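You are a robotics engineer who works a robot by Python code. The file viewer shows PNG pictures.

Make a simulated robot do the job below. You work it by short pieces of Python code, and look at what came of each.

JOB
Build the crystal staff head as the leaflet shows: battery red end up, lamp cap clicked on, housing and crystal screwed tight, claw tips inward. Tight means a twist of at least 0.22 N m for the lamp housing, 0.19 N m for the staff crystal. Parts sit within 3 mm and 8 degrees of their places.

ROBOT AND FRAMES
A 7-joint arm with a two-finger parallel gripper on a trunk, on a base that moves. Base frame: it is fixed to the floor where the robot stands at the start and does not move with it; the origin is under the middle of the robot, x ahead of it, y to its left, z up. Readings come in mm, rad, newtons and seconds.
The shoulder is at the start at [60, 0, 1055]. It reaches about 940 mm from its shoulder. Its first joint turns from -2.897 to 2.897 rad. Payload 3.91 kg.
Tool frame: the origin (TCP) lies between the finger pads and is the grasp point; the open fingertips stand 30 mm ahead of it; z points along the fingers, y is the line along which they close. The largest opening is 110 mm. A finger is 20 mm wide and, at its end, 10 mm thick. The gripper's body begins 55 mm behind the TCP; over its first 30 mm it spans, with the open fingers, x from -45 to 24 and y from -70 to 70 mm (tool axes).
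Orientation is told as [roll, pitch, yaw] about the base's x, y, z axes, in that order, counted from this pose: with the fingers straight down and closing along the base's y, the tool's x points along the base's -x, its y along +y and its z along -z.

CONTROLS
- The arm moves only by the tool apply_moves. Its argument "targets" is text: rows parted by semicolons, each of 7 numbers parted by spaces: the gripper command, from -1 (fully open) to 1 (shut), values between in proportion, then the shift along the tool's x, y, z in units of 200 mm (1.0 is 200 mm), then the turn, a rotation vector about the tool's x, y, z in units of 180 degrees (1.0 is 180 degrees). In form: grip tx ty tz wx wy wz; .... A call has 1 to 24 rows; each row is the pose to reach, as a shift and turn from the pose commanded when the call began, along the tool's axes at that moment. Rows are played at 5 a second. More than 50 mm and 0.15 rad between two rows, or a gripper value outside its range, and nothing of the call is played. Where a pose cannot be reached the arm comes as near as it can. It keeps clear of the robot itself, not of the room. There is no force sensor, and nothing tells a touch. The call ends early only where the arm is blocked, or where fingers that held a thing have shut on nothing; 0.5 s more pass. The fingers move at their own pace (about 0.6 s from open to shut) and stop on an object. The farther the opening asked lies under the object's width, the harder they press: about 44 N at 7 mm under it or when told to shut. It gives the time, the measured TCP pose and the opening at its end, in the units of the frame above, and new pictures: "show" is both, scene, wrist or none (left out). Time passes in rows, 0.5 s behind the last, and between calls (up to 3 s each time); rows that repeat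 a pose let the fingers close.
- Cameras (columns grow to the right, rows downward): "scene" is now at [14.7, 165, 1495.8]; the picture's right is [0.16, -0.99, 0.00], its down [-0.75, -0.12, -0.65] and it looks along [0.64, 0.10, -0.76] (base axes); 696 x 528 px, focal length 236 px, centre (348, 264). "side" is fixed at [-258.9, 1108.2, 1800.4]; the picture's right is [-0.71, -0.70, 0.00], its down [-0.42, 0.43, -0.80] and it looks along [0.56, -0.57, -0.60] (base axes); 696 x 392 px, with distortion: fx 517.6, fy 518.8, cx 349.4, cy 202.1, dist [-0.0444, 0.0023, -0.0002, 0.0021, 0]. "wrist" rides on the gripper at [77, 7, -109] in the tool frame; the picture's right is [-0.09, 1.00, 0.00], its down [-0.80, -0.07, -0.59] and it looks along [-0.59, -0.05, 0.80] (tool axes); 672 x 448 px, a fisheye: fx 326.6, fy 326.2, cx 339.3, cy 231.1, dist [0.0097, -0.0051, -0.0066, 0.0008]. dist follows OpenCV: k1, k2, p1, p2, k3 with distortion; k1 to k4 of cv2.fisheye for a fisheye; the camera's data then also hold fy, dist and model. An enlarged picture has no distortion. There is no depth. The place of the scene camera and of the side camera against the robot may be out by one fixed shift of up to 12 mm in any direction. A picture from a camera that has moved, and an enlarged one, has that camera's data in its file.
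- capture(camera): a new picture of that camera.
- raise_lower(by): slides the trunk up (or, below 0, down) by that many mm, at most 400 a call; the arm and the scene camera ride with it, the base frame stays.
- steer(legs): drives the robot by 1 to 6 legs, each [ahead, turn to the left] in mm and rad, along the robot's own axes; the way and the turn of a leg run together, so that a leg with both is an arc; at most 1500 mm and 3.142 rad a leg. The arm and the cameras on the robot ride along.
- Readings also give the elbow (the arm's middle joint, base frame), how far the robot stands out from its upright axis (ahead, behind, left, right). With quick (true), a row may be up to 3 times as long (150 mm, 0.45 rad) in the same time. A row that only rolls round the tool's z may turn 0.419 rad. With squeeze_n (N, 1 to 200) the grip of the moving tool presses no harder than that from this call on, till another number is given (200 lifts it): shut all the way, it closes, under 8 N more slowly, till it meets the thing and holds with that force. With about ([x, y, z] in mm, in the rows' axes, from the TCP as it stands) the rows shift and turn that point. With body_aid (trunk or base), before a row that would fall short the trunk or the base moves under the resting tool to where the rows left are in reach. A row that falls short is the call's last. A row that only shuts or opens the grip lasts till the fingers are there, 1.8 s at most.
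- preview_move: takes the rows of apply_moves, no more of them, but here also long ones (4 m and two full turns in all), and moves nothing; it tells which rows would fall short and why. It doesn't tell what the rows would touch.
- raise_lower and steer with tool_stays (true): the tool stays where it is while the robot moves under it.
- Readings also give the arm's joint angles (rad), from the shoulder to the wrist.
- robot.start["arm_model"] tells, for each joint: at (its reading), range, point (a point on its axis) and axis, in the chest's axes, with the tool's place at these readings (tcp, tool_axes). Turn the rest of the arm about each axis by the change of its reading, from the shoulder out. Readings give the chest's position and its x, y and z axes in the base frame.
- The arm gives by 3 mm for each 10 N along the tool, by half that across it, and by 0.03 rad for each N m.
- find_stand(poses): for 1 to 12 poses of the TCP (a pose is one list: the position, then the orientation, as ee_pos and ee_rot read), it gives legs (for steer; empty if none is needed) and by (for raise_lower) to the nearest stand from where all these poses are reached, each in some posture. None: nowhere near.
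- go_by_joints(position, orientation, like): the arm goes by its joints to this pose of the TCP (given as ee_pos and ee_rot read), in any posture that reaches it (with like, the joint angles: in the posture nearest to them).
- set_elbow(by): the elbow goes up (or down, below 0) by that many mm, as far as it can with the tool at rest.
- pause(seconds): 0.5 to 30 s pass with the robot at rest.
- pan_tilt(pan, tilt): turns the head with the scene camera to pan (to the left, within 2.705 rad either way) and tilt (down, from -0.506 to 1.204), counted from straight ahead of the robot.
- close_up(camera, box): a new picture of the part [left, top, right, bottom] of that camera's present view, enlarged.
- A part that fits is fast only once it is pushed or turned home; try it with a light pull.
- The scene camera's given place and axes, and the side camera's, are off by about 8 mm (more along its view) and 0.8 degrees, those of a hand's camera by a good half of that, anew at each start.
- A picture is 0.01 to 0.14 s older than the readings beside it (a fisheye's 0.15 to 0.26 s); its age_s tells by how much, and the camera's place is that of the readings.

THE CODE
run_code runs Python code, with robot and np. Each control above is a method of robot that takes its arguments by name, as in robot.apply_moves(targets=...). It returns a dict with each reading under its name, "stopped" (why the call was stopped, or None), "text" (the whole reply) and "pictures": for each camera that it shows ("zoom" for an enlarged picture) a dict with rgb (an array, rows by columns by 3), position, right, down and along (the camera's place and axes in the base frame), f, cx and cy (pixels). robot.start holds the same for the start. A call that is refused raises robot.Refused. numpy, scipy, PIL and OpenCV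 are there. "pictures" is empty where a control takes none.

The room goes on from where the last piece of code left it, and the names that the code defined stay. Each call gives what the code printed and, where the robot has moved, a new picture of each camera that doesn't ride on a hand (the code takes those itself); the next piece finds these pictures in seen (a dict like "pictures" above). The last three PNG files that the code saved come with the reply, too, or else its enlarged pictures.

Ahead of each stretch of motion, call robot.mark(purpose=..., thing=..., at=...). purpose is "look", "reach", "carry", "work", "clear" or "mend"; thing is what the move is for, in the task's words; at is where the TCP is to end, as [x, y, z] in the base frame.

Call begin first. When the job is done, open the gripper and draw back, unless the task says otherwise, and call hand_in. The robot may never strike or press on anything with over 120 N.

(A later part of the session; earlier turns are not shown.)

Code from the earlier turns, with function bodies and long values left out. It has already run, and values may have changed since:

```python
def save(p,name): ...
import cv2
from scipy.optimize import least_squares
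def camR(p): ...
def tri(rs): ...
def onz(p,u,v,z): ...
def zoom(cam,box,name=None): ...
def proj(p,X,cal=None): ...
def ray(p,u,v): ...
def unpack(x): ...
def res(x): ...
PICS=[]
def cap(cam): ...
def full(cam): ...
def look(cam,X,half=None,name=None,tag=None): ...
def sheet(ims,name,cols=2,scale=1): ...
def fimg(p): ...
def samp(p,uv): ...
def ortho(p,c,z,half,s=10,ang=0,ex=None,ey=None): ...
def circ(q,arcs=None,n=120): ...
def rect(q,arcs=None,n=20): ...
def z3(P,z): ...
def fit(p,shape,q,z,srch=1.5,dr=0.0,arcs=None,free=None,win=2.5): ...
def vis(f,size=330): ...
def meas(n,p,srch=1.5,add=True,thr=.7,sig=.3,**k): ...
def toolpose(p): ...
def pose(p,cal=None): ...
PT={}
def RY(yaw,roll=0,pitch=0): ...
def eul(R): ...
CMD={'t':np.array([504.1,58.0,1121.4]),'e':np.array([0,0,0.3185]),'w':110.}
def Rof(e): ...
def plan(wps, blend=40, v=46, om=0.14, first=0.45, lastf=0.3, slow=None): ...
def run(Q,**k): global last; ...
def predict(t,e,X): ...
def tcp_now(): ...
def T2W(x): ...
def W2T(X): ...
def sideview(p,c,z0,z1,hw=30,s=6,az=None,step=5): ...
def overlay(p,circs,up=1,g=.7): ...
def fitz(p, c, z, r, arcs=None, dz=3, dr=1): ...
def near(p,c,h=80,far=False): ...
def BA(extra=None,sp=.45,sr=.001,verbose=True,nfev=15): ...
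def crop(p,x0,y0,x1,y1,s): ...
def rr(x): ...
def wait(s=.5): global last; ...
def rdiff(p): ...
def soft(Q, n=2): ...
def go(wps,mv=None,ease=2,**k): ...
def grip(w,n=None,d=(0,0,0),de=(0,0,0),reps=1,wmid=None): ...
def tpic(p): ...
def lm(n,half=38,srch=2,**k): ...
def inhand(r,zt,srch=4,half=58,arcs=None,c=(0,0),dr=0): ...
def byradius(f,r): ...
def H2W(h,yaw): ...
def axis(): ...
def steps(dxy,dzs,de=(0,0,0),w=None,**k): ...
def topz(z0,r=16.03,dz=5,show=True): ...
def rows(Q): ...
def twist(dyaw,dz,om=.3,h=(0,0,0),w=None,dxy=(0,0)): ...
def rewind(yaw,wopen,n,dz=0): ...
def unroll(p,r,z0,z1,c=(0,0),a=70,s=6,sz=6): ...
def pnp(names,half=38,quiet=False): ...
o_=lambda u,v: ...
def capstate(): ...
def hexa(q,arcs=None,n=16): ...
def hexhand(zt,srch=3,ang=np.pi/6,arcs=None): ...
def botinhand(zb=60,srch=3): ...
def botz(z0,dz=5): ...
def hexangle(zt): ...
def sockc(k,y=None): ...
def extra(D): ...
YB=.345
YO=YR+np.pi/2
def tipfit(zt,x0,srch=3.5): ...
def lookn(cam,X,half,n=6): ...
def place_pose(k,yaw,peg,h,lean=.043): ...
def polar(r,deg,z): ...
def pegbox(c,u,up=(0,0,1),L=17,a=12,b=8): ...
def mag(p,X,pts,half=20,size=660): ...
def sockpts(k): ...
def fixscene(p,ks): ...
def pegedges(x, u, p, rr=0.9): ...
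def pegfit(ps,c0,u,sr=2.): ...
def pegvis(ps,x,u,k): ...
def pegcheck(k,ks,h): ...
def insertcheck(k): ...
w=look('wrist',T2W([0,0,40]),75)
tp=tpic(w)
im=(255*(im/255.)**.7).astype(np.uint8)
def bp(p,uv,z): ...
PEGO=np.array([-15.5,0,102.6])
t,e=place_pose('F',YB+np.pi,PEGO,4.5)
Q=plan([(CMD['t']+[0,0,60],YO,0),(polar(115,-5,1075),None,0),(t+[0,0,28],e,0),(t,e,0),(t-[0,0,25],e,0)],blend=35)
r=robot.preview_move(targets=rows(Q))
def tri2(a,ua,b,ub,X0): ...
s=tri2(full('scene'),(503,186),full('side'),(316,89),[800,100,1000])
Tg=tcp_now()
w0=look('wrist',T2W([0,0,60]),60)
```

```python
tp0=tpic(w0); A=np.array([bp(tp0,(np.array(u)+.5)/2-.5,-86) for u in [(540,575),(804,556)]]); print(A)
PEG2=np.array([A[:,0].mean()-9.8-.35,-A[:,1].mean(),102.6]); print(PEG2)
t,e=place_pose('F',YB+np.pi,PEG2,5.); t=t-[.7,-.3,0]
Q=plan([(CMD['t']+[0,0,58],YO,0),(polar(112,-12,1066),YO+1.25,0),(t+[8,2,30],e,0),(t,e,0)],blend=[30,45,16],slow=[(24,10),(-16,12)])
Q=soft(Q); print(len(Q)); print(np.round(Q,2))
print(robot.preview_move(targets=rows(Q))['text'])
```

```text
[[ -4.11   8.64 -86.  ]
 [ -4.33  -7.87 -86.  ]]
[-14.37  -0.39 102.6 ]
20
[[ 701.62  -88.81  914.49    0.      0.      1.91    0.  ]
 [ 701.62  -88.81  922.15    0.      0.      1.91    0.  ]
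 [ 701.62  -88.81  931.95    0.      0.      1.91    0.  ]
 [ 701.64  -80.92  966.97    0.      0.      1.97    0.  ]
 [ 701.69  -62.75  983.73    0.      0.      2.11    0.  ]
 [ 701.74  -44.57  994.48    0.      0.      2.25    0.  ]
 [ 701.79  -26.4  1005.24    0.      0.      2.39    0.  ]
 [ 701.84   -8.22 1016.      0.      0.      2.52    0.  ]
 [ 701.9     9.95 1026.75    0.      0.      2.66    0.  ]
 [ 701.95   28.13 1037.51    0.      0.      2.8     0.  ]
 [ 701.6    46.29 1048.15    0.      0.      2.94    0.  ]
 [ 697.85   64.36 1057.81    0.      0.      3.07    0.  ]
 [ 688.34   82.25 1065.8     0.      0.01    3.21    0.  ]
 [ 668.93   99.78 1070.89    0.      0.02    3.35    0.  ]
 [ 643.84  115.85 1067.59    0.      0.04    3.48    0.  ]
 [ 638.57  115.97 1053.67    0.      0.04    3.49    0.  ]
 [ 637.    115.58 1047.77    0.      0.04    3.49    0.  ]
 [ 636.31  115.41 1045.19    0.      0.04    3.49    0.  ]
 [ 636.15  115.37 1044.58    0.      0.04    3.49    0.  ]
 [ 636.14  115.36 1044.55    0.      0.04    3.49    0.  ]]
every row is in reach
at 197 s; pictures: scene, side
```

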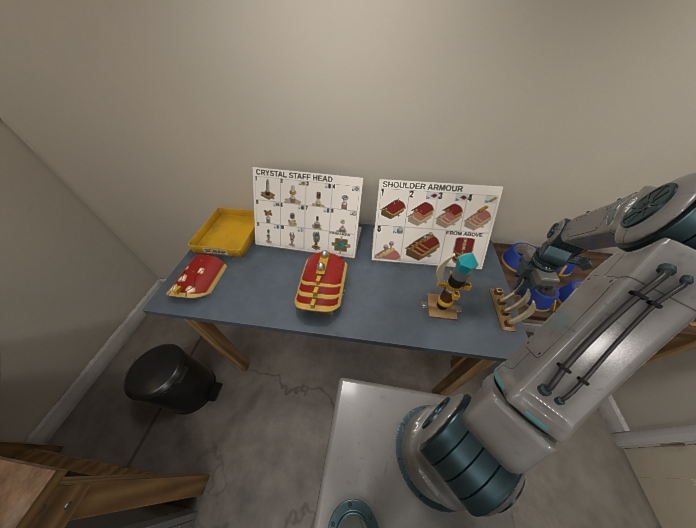

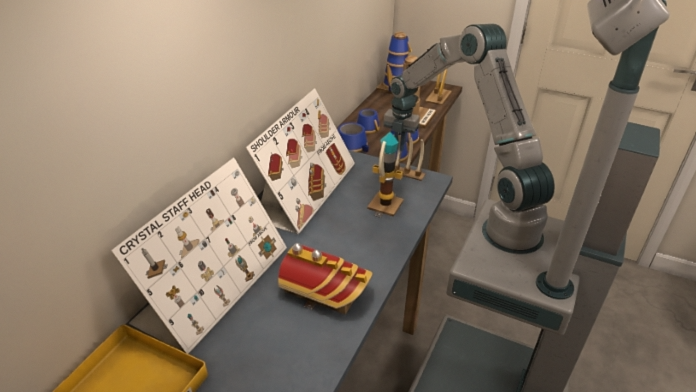

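```python
q=Q[2].copy(); q[2]=945.5
Q2=np.r_[Q[:3],[q],Q[3:]]
run(Q2)
c,a=sockc('F'); u=np.array([np.cos(a),np.sin(a),0])
s_=lookn('scene',[c+[0,0,10]],44,4); d_=lookn('side',[c+[0,0,10]],33,4); w_=look('wrist',[c+[0,0,3]],50)
sheet([s_,d_,w_,full('wrist')],'a.png')
```

```text
st 80 rows 21 t 201.8 pos [636.5, 116.3, 1045.2] err [0.36 0.94 0.65] rot err mrad [-1.   -3.    1.59] w 7.7 q [1.011, 0.471, 1.094, 1.885, -0.487, 1.037, -2.89] chest z 1054.6
at 202 s; pictures: scene, side, a.png
```

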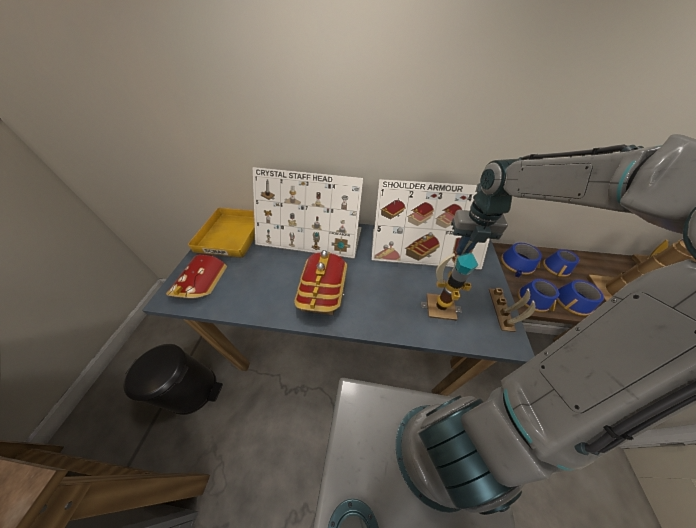

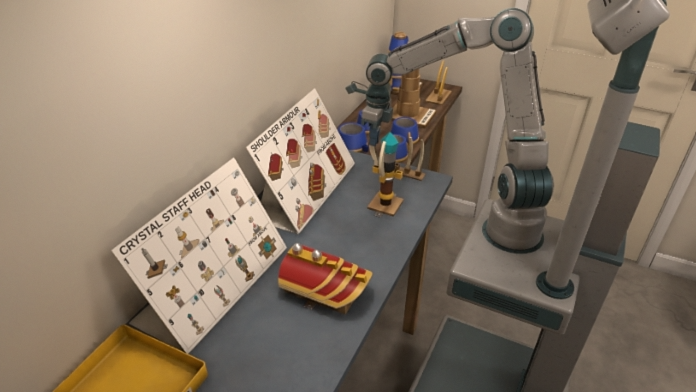

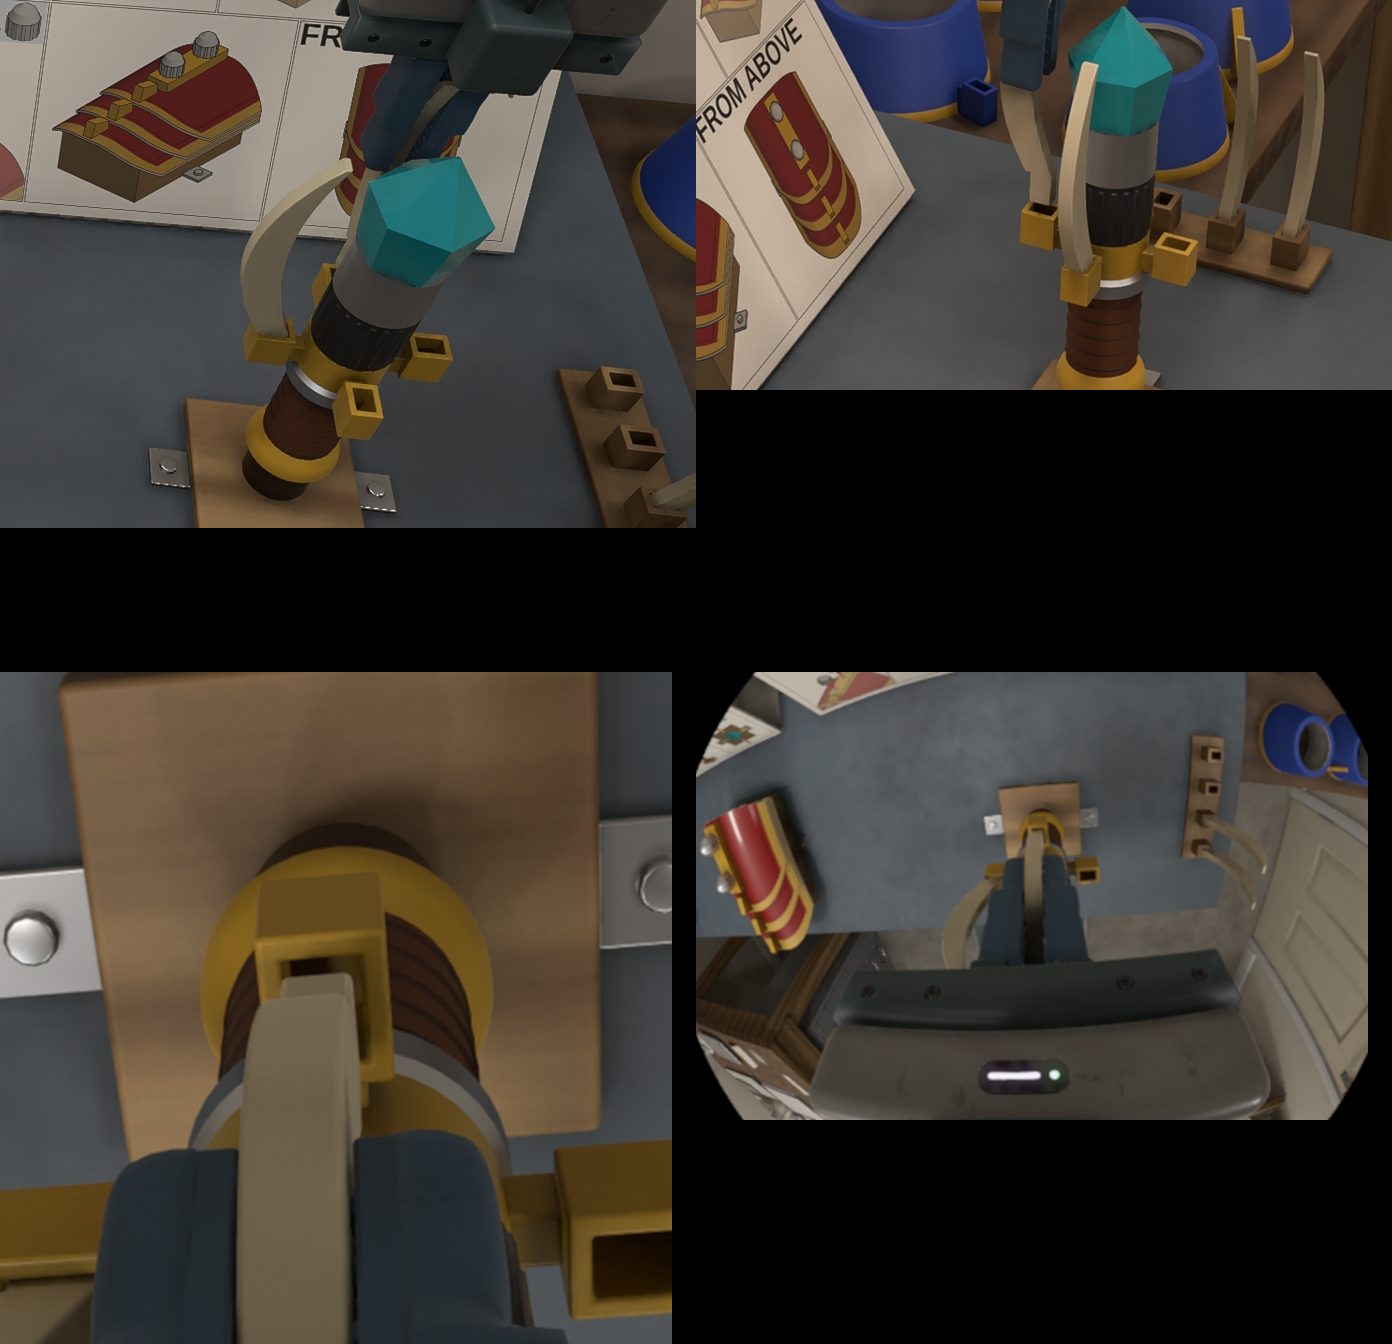

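```python
w_=lookn('wrist',[c+[0,0,1]],22,3)
Rt,tt=tcp_now(); pw=tt+Rt@PEG2; print('peg by hand',pw,'socket',c)
x=pegfit([d_],pw,u,sr=1.2)
def grid(im,step=50):
    im=im.copy()
    for k in range(0,im.shape[1],step): cv2.line(im,(k,0),(k,6),(255,255,255),1); cv2.putText(im,str(k),(k+1,16),0,.33,(255,255,255),1)
    for k in range(0,im.shape[0],step): cv2.line(im,(0,k),(6,k),(255,255,255),1); cv2.putText(im,str(k),(8,k+3),0,.33,(255,255,255),1)
    return im
sheet([grid((255*(w_['rgb']/255.)**.7).astype(np.uint8))]+pegvis([w_],np.r_[pw,0,0,12,8],u,'F')+pegvis([d_],x,u,'F')+[mag(d_,c+[0,0,8],[])],'a.png')
```

```text
peg by hand [628.11 114.1  941.13] socket [627.35 112.06 936.42]
peg [650.32  86.02 920.67] lean u,v mrad [ -6.79 -17.02] size [11.99 12.71] inl 0.91
at 202 s; pictures: a.png
```

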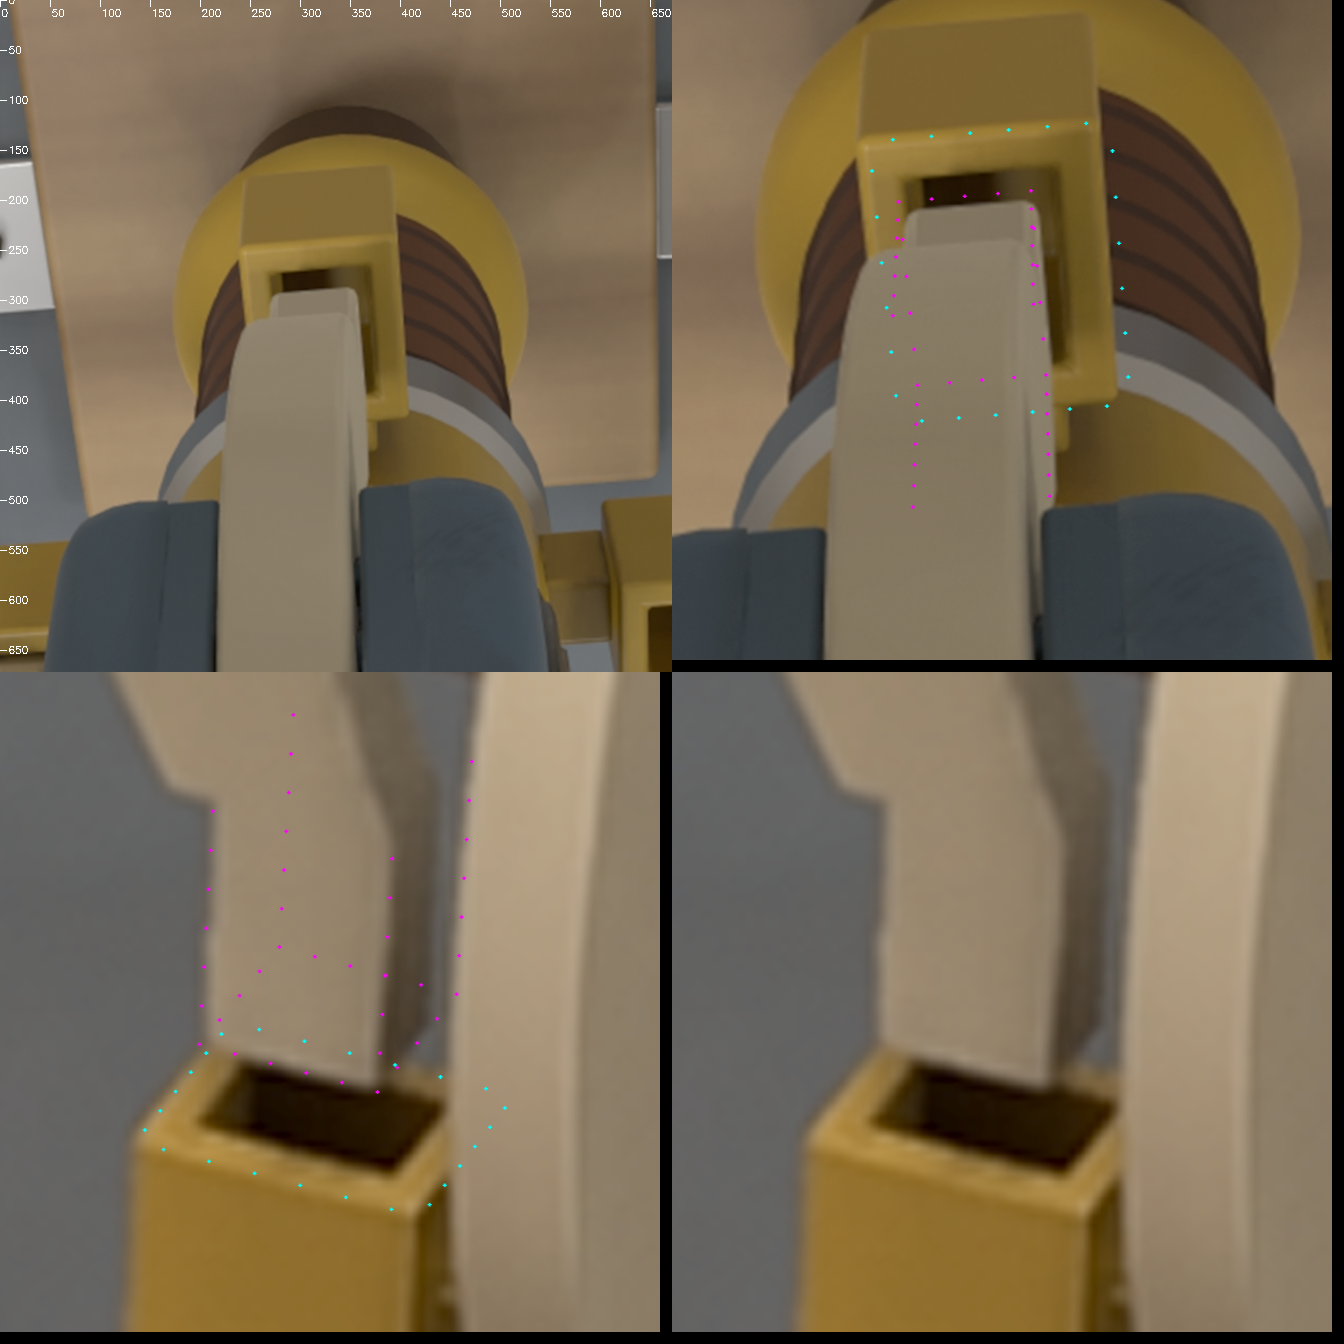

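```python
def unmag(p,X,uv,half=20,size=660):
    c_=proj(p,X); sc=p['f']/((np.array(X)-pose(p)[1])@pose(p)[0][:,2]); s=size/(2*half*sc); return (np.array(uv,float)-size/2)/s+c_
def relsolve(k,obs,h0=5):
    # obs: list of (picture, [(kind,(su,sv),uv)]) ; kind 'o' outer socket corner, 'i' inner, 'p' peg bottom corner
    c,a=sockc(k); u=np.array([np.cos(a),np.sin(a),0]); v=np.cross([0,0,1.],u); S={'o':(18.75,14.8),'i':(12.7,8.7),'p':(12,8)}
    def rr(y):
        o=[]
        for j,(p,L) in enumerate(obs):
            for kind,(su,sv),uv in L:
                X=c+su*u*S[kind][0]/2+sv*v*S[kind][1]/2
                if kind=='p': X=X+y[0]*u+y[1]*v+[0,0,y[2]]
                sc=p['f']/np.linalg.norm(X-pose(p)[1]); o.append((proj(p,X)-uv)/sc+y[3+2*j:5+2*j])
        return np.concatenate(o+[[(y[2]-h0)*.1]])
    s=least_squares(rr,np.r_[0,0,h0,np.zeros(2*len(obs))]); print('du,dv,h',s.x[:3],'shifts',s.x[3:],'res',np.round(s.fun,2)); return -(s.x[0]*u+s.x[1]*v),s.x[2]
U=lambda uv:unmag(d_,c+[0,0,8],uv)
need,h=relsolve('F',[(w_,[('o',(1,1),(241,249)),('o',(1,-1),(399,236)),('o',(-1,-1),(409,417)),('p',(1,1),(269,293)),('p',(1,-1),(357,287))]),
 (d_,[('i',(1,1),U((197,455))),('i',(-1,1),U((397,505))),('o',(1,1),U((132,470))),('o',(-1,1),U((418,545))),('p',(1,1),U((205,372))),('p',(-1,1),U((381,418)))])]); print(need,h)
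```

```text
du,dv,h [0.72 0.54 6.  ] shifts [-0.67 -0.33  0.04  0.27] res [-0.16 -0.22 -0.21 -0.24  0.09  0.09  0.22  0.24  0.06  0.13  0.26  0.02 -0.18  0.05  0.22 -0.11  0.15 -0.12 -0.42  0.03 -0.03  0.13  0.1 ]
[-0.49 -0.75 -0.  ] 6.002103695778538
at 202 s; pictures: none, as the robot has not moved
```

```python
steps((-.4,-.72),[-2.5,-4,-4])
def pair(k,cam2='side'):
    global w_,d_,c,u
    c,a=sockc(k); u=np.array([np.cos(a),np.sin(a),0])
    w_=lookn('wrist',[c+[0,0,1]],22,3); d_=lookn(cam2,[c+[0,0,10]],33 if cam2=='side' else 44,4)
    sheet([grid(mag(w_,c,[],half=16)),grid(mag(d_,c+[0,0,4],[],half=16))],'a.png')
pair('F')
```

```text
st 81 rows 3 t 202.6 pos [635.9, 114.5, 1040.1] err [ 0.16 -0.14 -0.45] rot err mrad [ 1.   -3.    3.59] w 7.7 q [1.045, 0.508, 1.152, 1.894, -0.539, 1.049, -2.847] chest z 1054.3
at 203 s; pictures: scene, side, a.png
```

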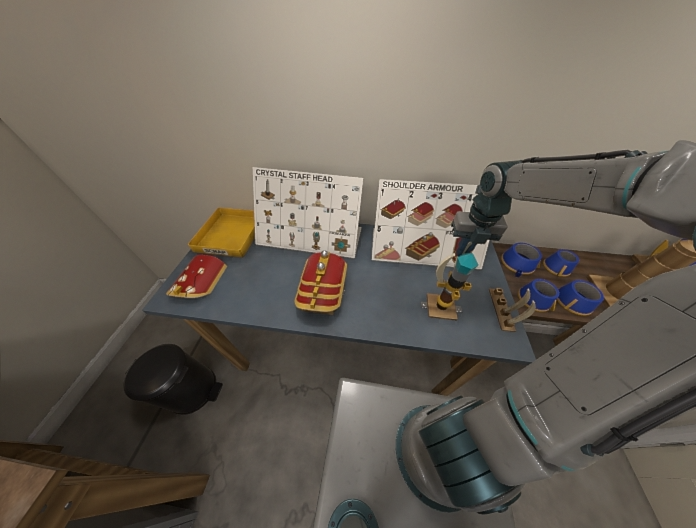

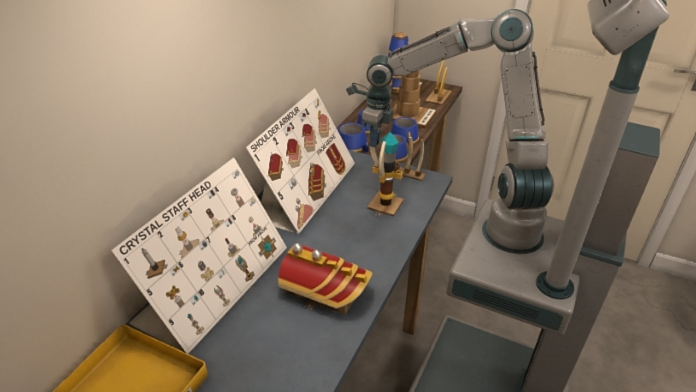

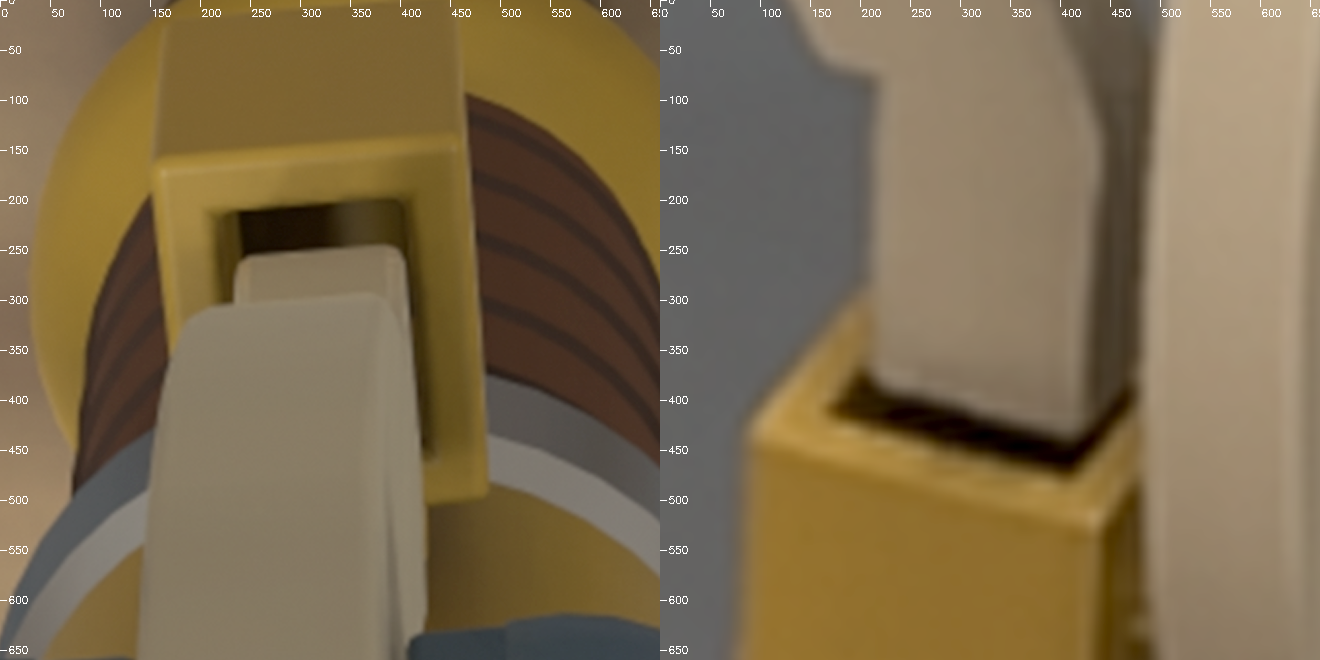

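```python
UW=lambda uv:unmag(w_,c,uv,16); UD=lambda uv:unmag(d_,c+[0,0,4],uv,16)
def rs(k,Lw,Ld,h0): return relsolve(k,[(w_,[(a,b,UW(uv)) for a,b,uv in Lw]),(d_,[(a,b,UD(uv)) for a,b,uv in Ld])],h0)
need,h=rs('F',[('o',(1,1),(153,165)),('o',(1,-1),(466,140)),('o',(-1,-1),(490,497)),('p',(1,1),(233,257)),('p',(1,-1),(405,242))],
 [('i',(1,1),(163,412)),('i',(-1,1),(412,477)),('o',(1,1),(86,432)),('o',(-1,1),(440,526)),('p',(1,1),(204,383)),('p',(-1,1),(425,440))],1.8); print(need,h)
Rt,tt=tcp_now(); print(tt+Rt@PEG2, w_.get('age_s'))
```

```text
du,dv,h [-0.96 -0.2   1.9 ] shifts [-0.26  0.24 -0.17  0.11] res [-0.   -0.15 -0.1  -0.17 -0.01  0.18  0.16  0.04 -0.05  0.11  0.23  0.11 -0.14  0.02 -0.02 -0.08  0.11 -0.1  -0.27 -0.04  0.09  0.09  0.01]
[0.84 0.52 0.  ] 1.903931367704981
[626.61 112.27 938.08] 0.169
at 203 s; pictures: none, as the robot has not moved
```

```python
cap('wrist'); pair('F'); Rt,tt=tcp_now(); print(tt+Rt@PEG2, eul(Rt))
```

```text
[626.61 112.27 938.08] [-0.    0.04 -2.79]
at 203 s; pictures: a.png
```

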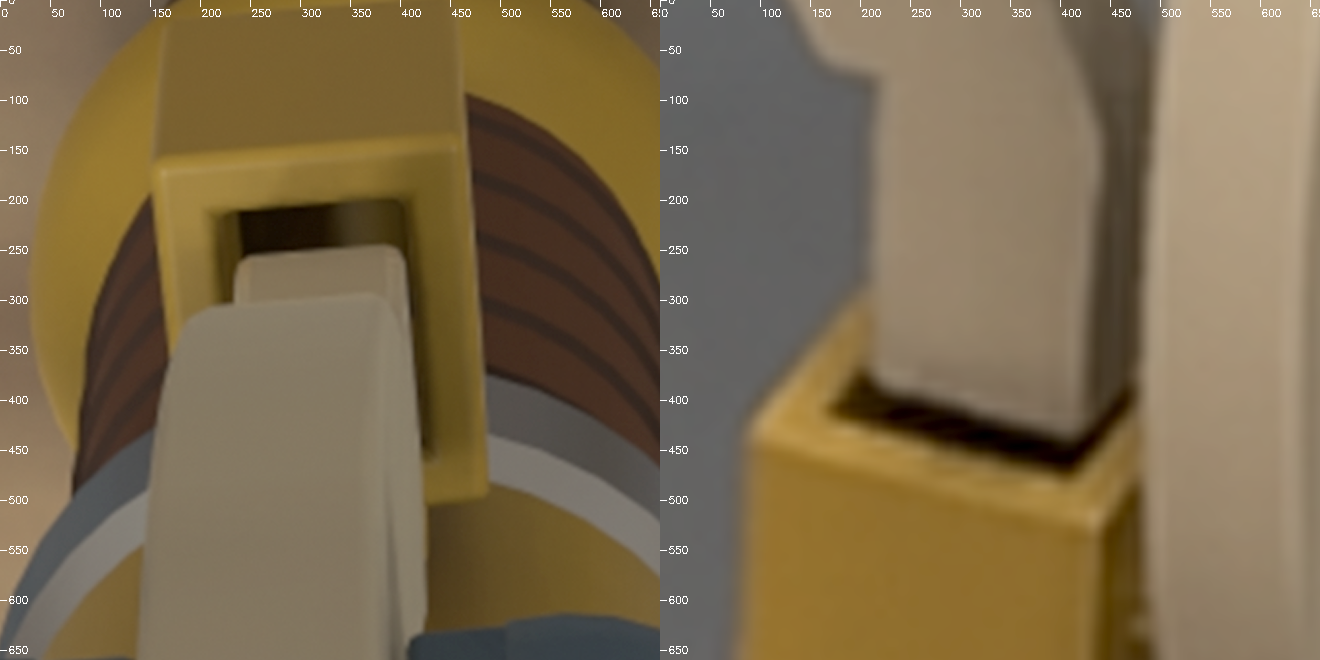

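```python
z0=CMD['t'][2]-h
steps((.72,.45),[-.2,-.8,-2,-3.6,-5,-5.3])
pair('F'); Rt,tt=tcp_now(); print(tt+Rt@PEG2, eul(Rt), 'expected h',CMD['t'][2]-z0)
```

```text
st 82 rows 6 t 204.8 pos [636.7, 115.2, 1035.3] err [0.24 0.11 0.05] rot err mrad [-7.   -5.    3.59] w 7.7 q [1.038, 0.52, 1.141, 1.895, -0.545, 1.04, -2.843] chest z 1054.8
[627.79 112.26 930.7 ] [-0.01  0.04 -2.79] expected h -3.396068632295055
at 205 s; pictures: scene, side, a.png
```

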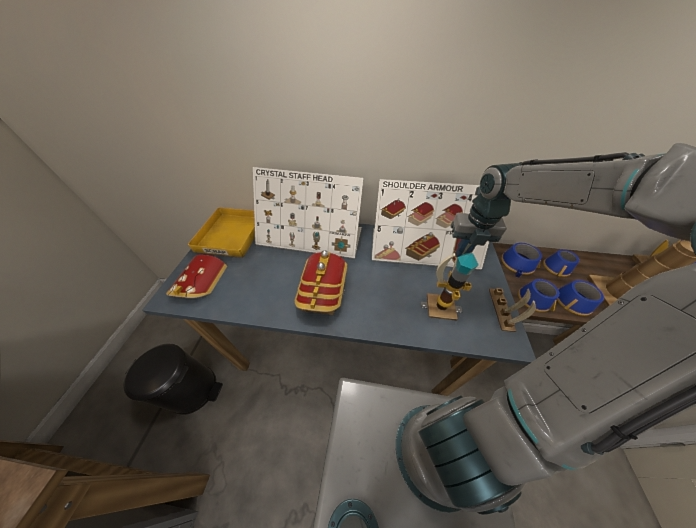

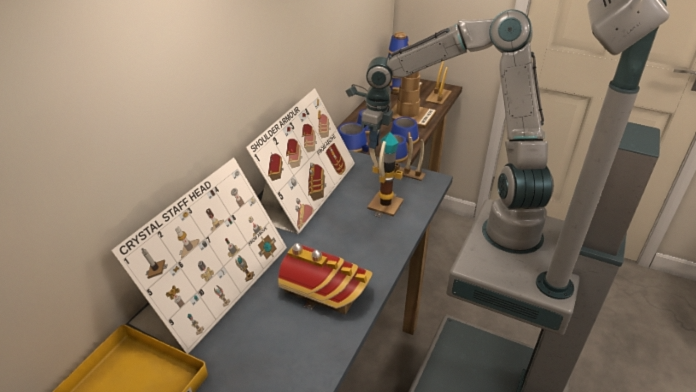

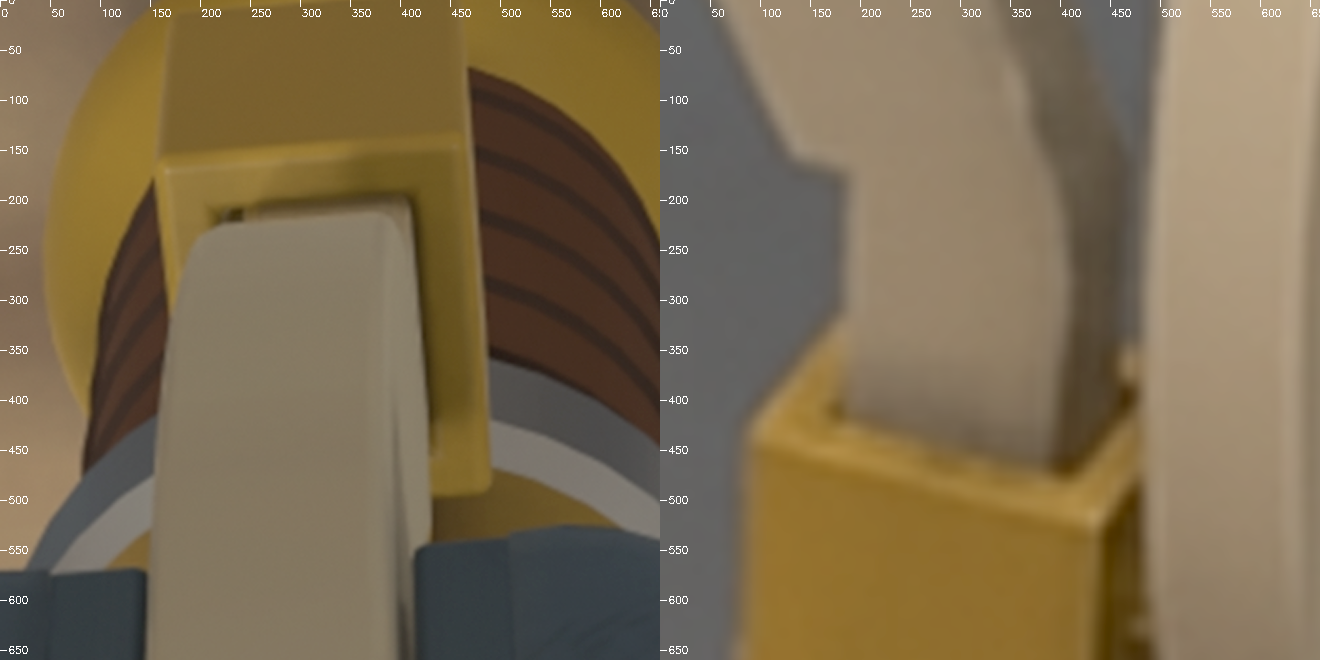

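```python
robot.mark(purpose='work',thing='claw 2',at=[float(CMD['t'][0]),float(CMD['t'][1]),1022.0])
steps((0,0),[-3.5,-8,-12,-15,-17,-17])
pair('F'); Rt,tt=tcp_now(); print(tt+Rt@PEG2, eul(Rt), 'expected h',CMD['t'][2]-z0)
```

```text
st 83 rows 6 t 206.1 pos [637.1, 115.0, 1022.7] err [ 0.64 -0.09  4.45] rot err mrad [-4.   -4.    2.59] w 7.7 q [1.019, 0.538, 1.121, 1.909, -0.567, 1.014, -2.826] chest z 1054.5
[628.55 112.57 917.8 ] [-0.01  0.04 -2.79] expected h -20.396068632295055
at 206 s; pictures: scene, side, a.png
```

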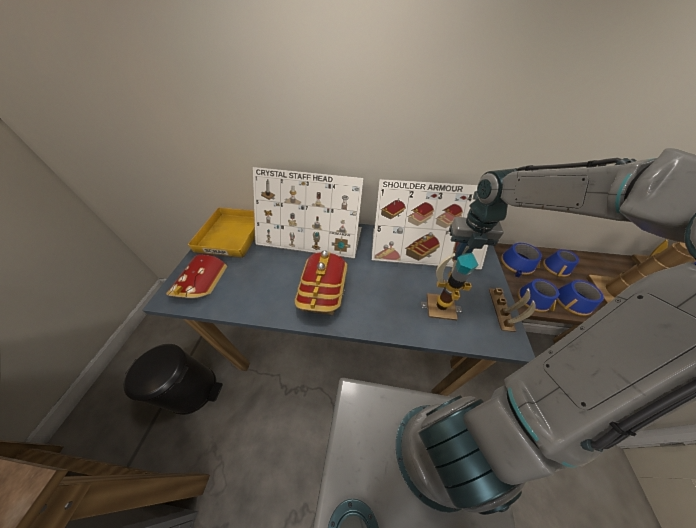

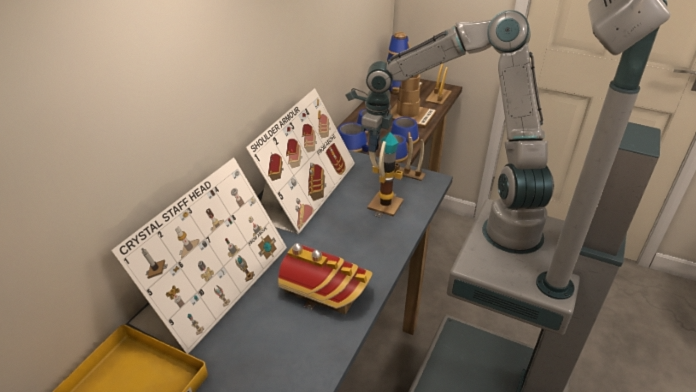

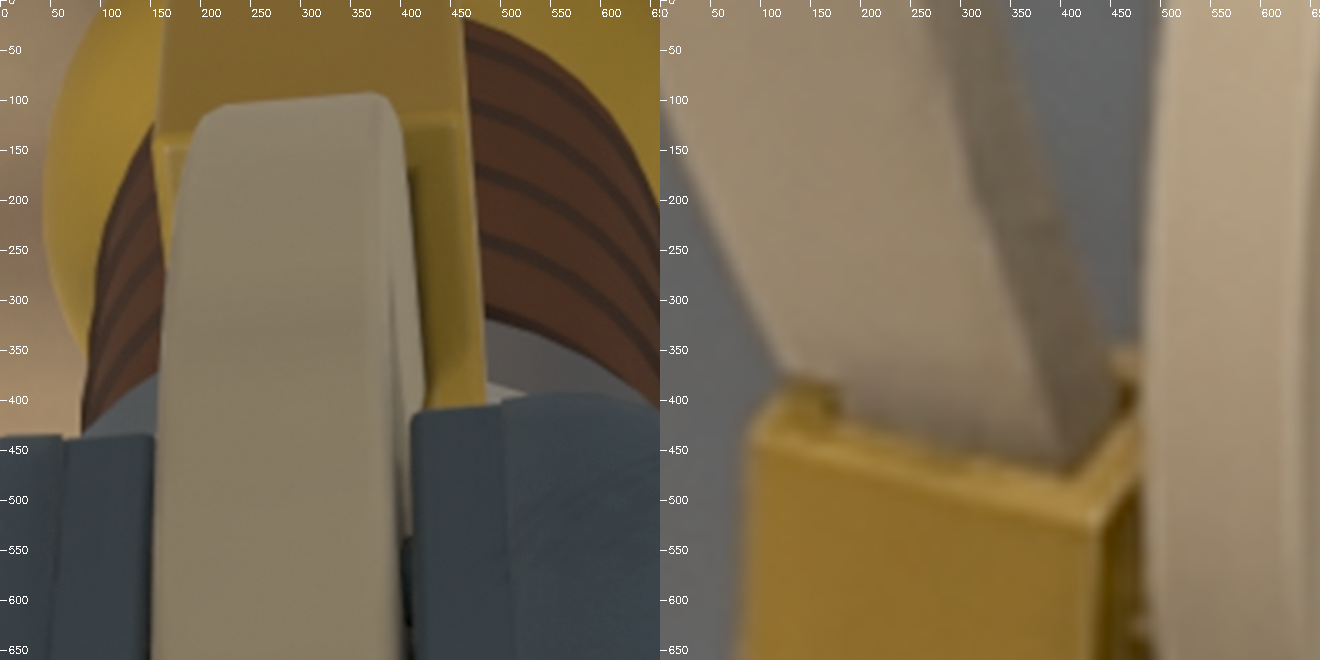

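```python
cL=sockc('L')[0]; s1=lookn('scene',[cL+[0,0,10]],44,4); X4=np.r_[PT['t4'][:2],824.]; s2=lookn('scene',[X4],44,4); d2=lookn('side',[X4],33,4)
lf=zoom('side',[170,225,290,345]); lf2=zoom('scene',[250,185,366,273])
sheet([mag(s1,cL+[0,0,4],[],16,460),mag(s2,X4+[0,0,4],[],16,460),mag(d2,X4+[0,0,4],[],16,460)],'a.png',3)
sheet([lf2],'b.png',1,2)
```

```text
at 206 s; pictures: a.png, b.png
```

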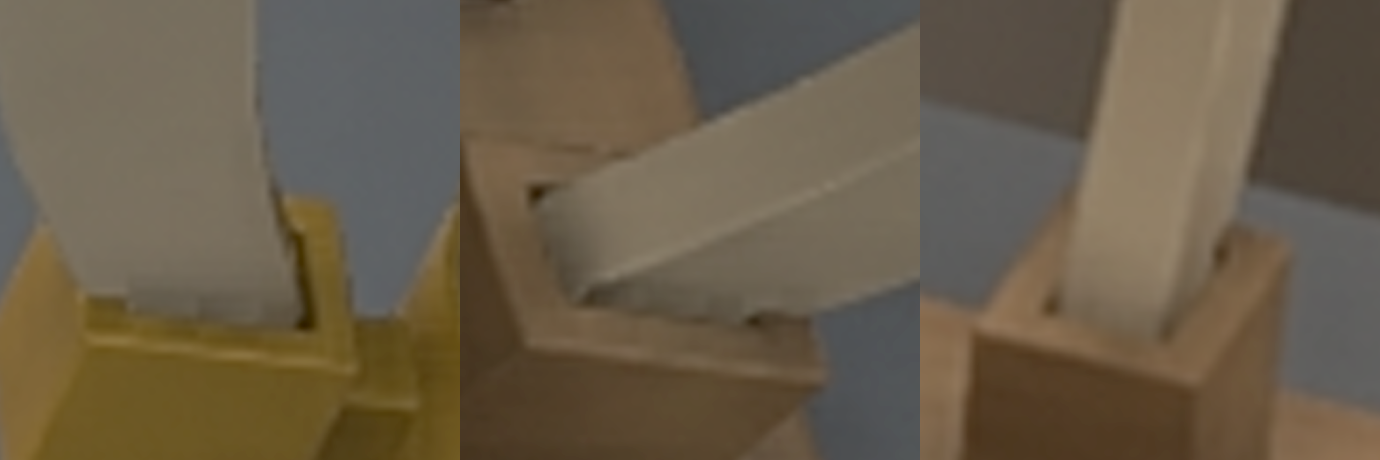

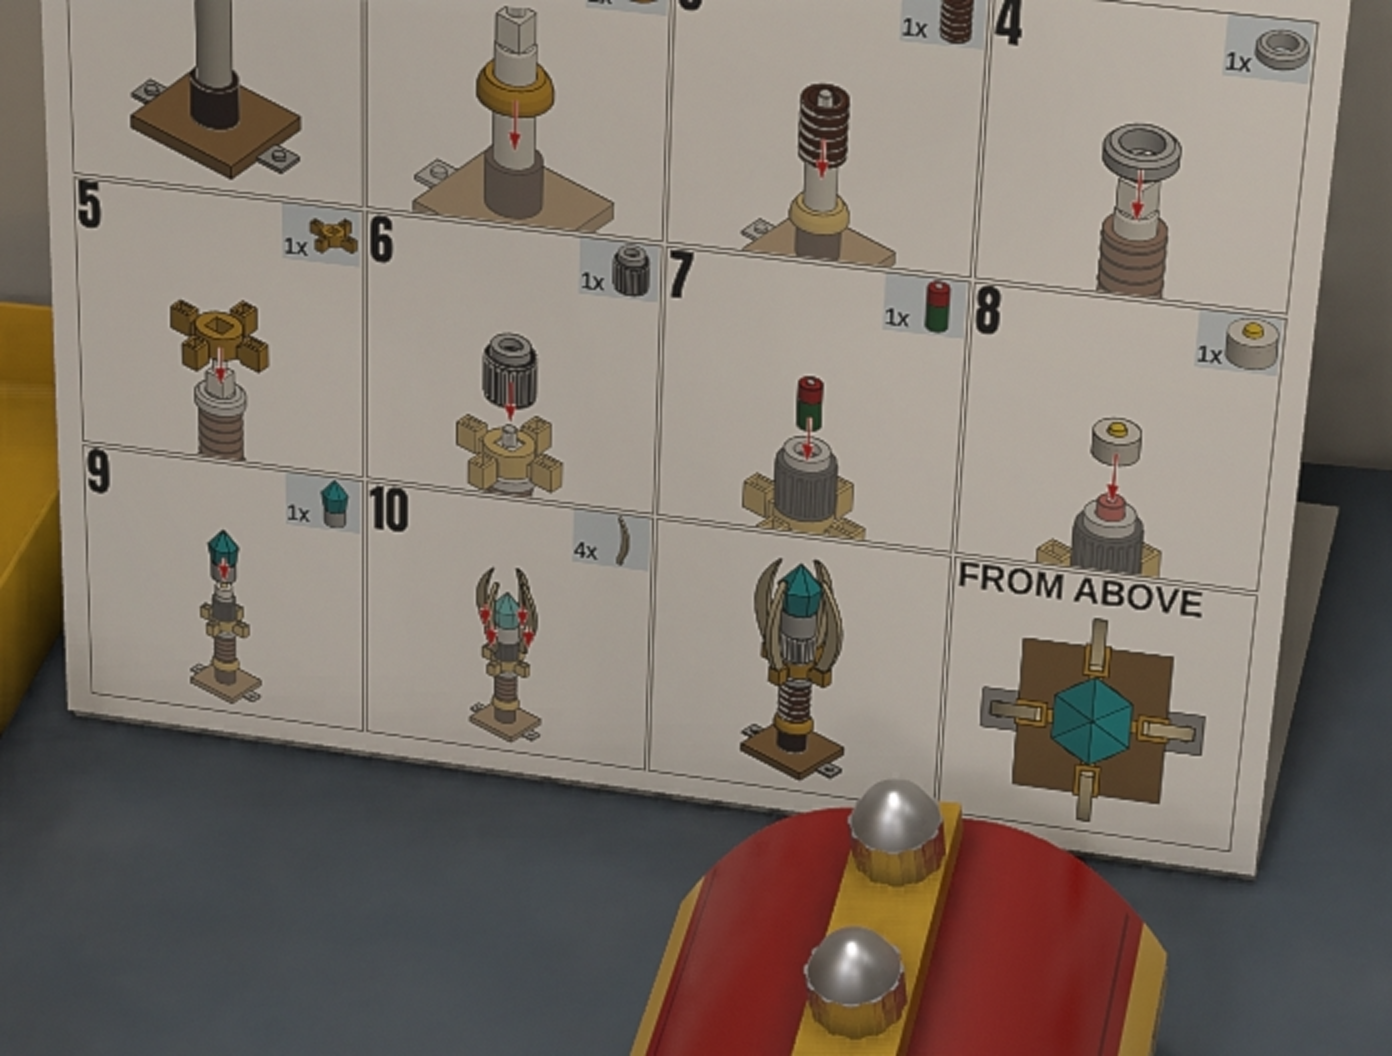

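```python
G2=np.array([701.62,-88.81,910.3])
robot.mark(purpose='clear',thing='claw 2',at=[float(CMD['t'][0]),float(CMD['t'][1]),1115.0])
grip(26,d=(0,0,4.0))
g3=G2+np.r_[(PT['t3']-PT['t2'])[:2],0]
p0=CMD['t'].copy()
Q=plan([([p0[0],p0[1],1118],CMD['e'],26),([648,25,1108],None,26),([g3[0],g3[1],1025],YO,26),(g3,YO,22)],blend=[24,50,36],slow=[(20,16),(-70,24)])
Q=soft(Q); print(len(Q)); print(np.round(Q,2))
print(robot.preview_move(targets=rows(Q[:24]))['text'])
sheet([full('wrist'),look('side',[c+[0,0,60]],33)],'a.png')
```

```text
st 84 rows 2 t 207.0 pos [637.8, 114.7, 1020.9] err [ 1.34 -0.39 -1.35] rot err mrad [ 1.   -1.    2.59] w 25.3 q [1.021, 0.532, 1.119, 1.916, -0.571, 1.007, -2.824] chest z 1054.5
22
[[ 636.46  115.09 1028.9     0.      0.04    3.49   26.  ]
 [ 636.46  115.09 1041.3     0.      0.04    3.49   26.  ]
 [ 636.46  115.09 1085.69    0.      0.04    3.49   26.  ]
 [ 638.16  101.84 1115.      0.      0.04    3.4    26.  ]
 [ 640.81   81.11 1114.23    0.      0.04    3.26   26.  ]
 [ 643.46   60.46 1111.68    0.      0.03    3.13   26.  ]
 [ 646.     40.48 1107.22    0.      0.03    2.99   26.  ]
 [ 648.43   21.24 1100.68    0.      0.03    2.86   26.  ]
 [ 650.75    2.7  1092.15    0.      0.02    2.72   26.  ]
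 [ 652.97  -15.19 1081.76    0.      0.02    2.59   26.  ]
 [ 655.14  -32.71 1070.34    0.      0.01    2.45   26.  ]
 [ 657.31  -50.23 1058.91    0.      0.01    2.32   26.  ]
 [ 659.47  -67.75 1047.47    0.      0.01    2.18   26.  ]
 [ 661.64  -85.27 1033.8     0.      0.      2.04   25.92]
 [ 663.6  -101.11 1002.02    0.      0.      1.92   25.17]
 [ 663.73 -102.19  968.71    0.      0.      1.91   24.04]
 [ 663.73 -102.19  946.37    0.      0.      1.91   23.26]
 [ 663.73 -102.19  928.96    0.      0.      1.91   22.65]
 [ 663.73 -102.19  916.97    0.      0.      1.91   22.23]
 [ 663.73 -102.19  911.63    0.      0.      1.91   22.  ]
 [ 663.73 -102.19  910.37    0.      0.      1.91   22.  ]
 [ 663.73 -102.19  910.3     0.      0.      1.91   22.  ]]
every row is in reach
at 207 s; pictures: scene, side, a.png
```

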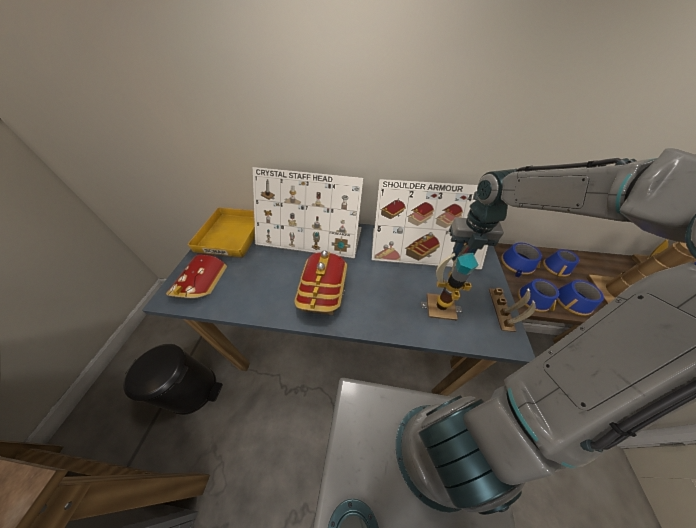

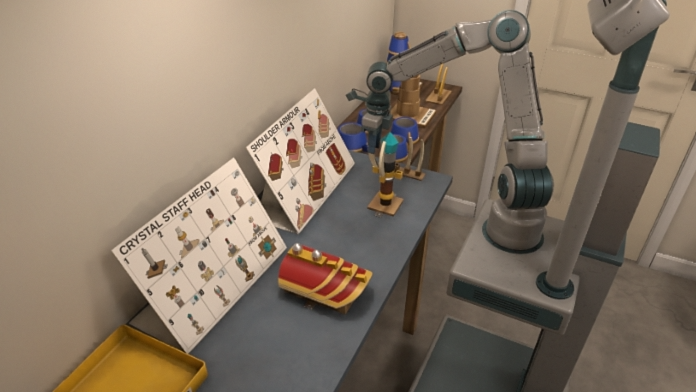

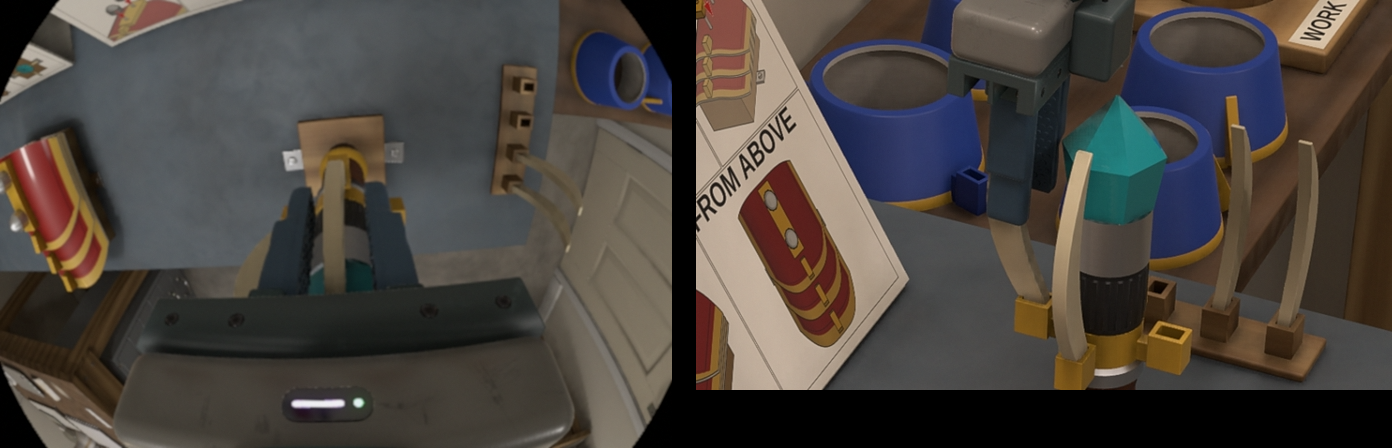

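```python
pz=PICS[-1]; uv=proj(pz,np.array([PT['t3'],PT['t4']])); print(uv)
if np.abs(uv-[[542,126],[609,143]]).max()<4:
    robot.mark(purpose='reach',thing='claw 3',at=[float(v) for v in g3])
    Q[2,2]=1088; run(Q)
    w0=look('wrist',T2W([0,0,40]),75); tp=tpic(w0); im=(255*(w0['rgb']/255.)**.7).astype(np.uint8)
    def guide(im,tp):
        for y in(-4,4):
            for (x,z) in [(-2,12),(3,0),(7,-15),(8,-30),(6,-45),(0,-65),(-9,-85)]:
                q=proj(tp,np.array([x,y,z],float)); cv2.circle(im,tuple(int(v*8) for v in q),12,(255,0,255),-1,cv2.LINE_AA,3)
        return im
    sheet([guide(im,tp)],'a.png',1,2)
```

```text
[[542.39 126.71]
 [609.88 142.64]]
st 85 rows 22 t 211.9 pos [664.7, -103.0, 909.2] err [ 0.97 -0.81 -1.1 ] rot err mrad [-3.   -1.   -0.19] w 22.6 q [1.089, 0.677, 0.644, 1.836, -0.541, 0.812, -1.761] chest z 1054.9
at 212 s; pictures: scene, side, a.png
```

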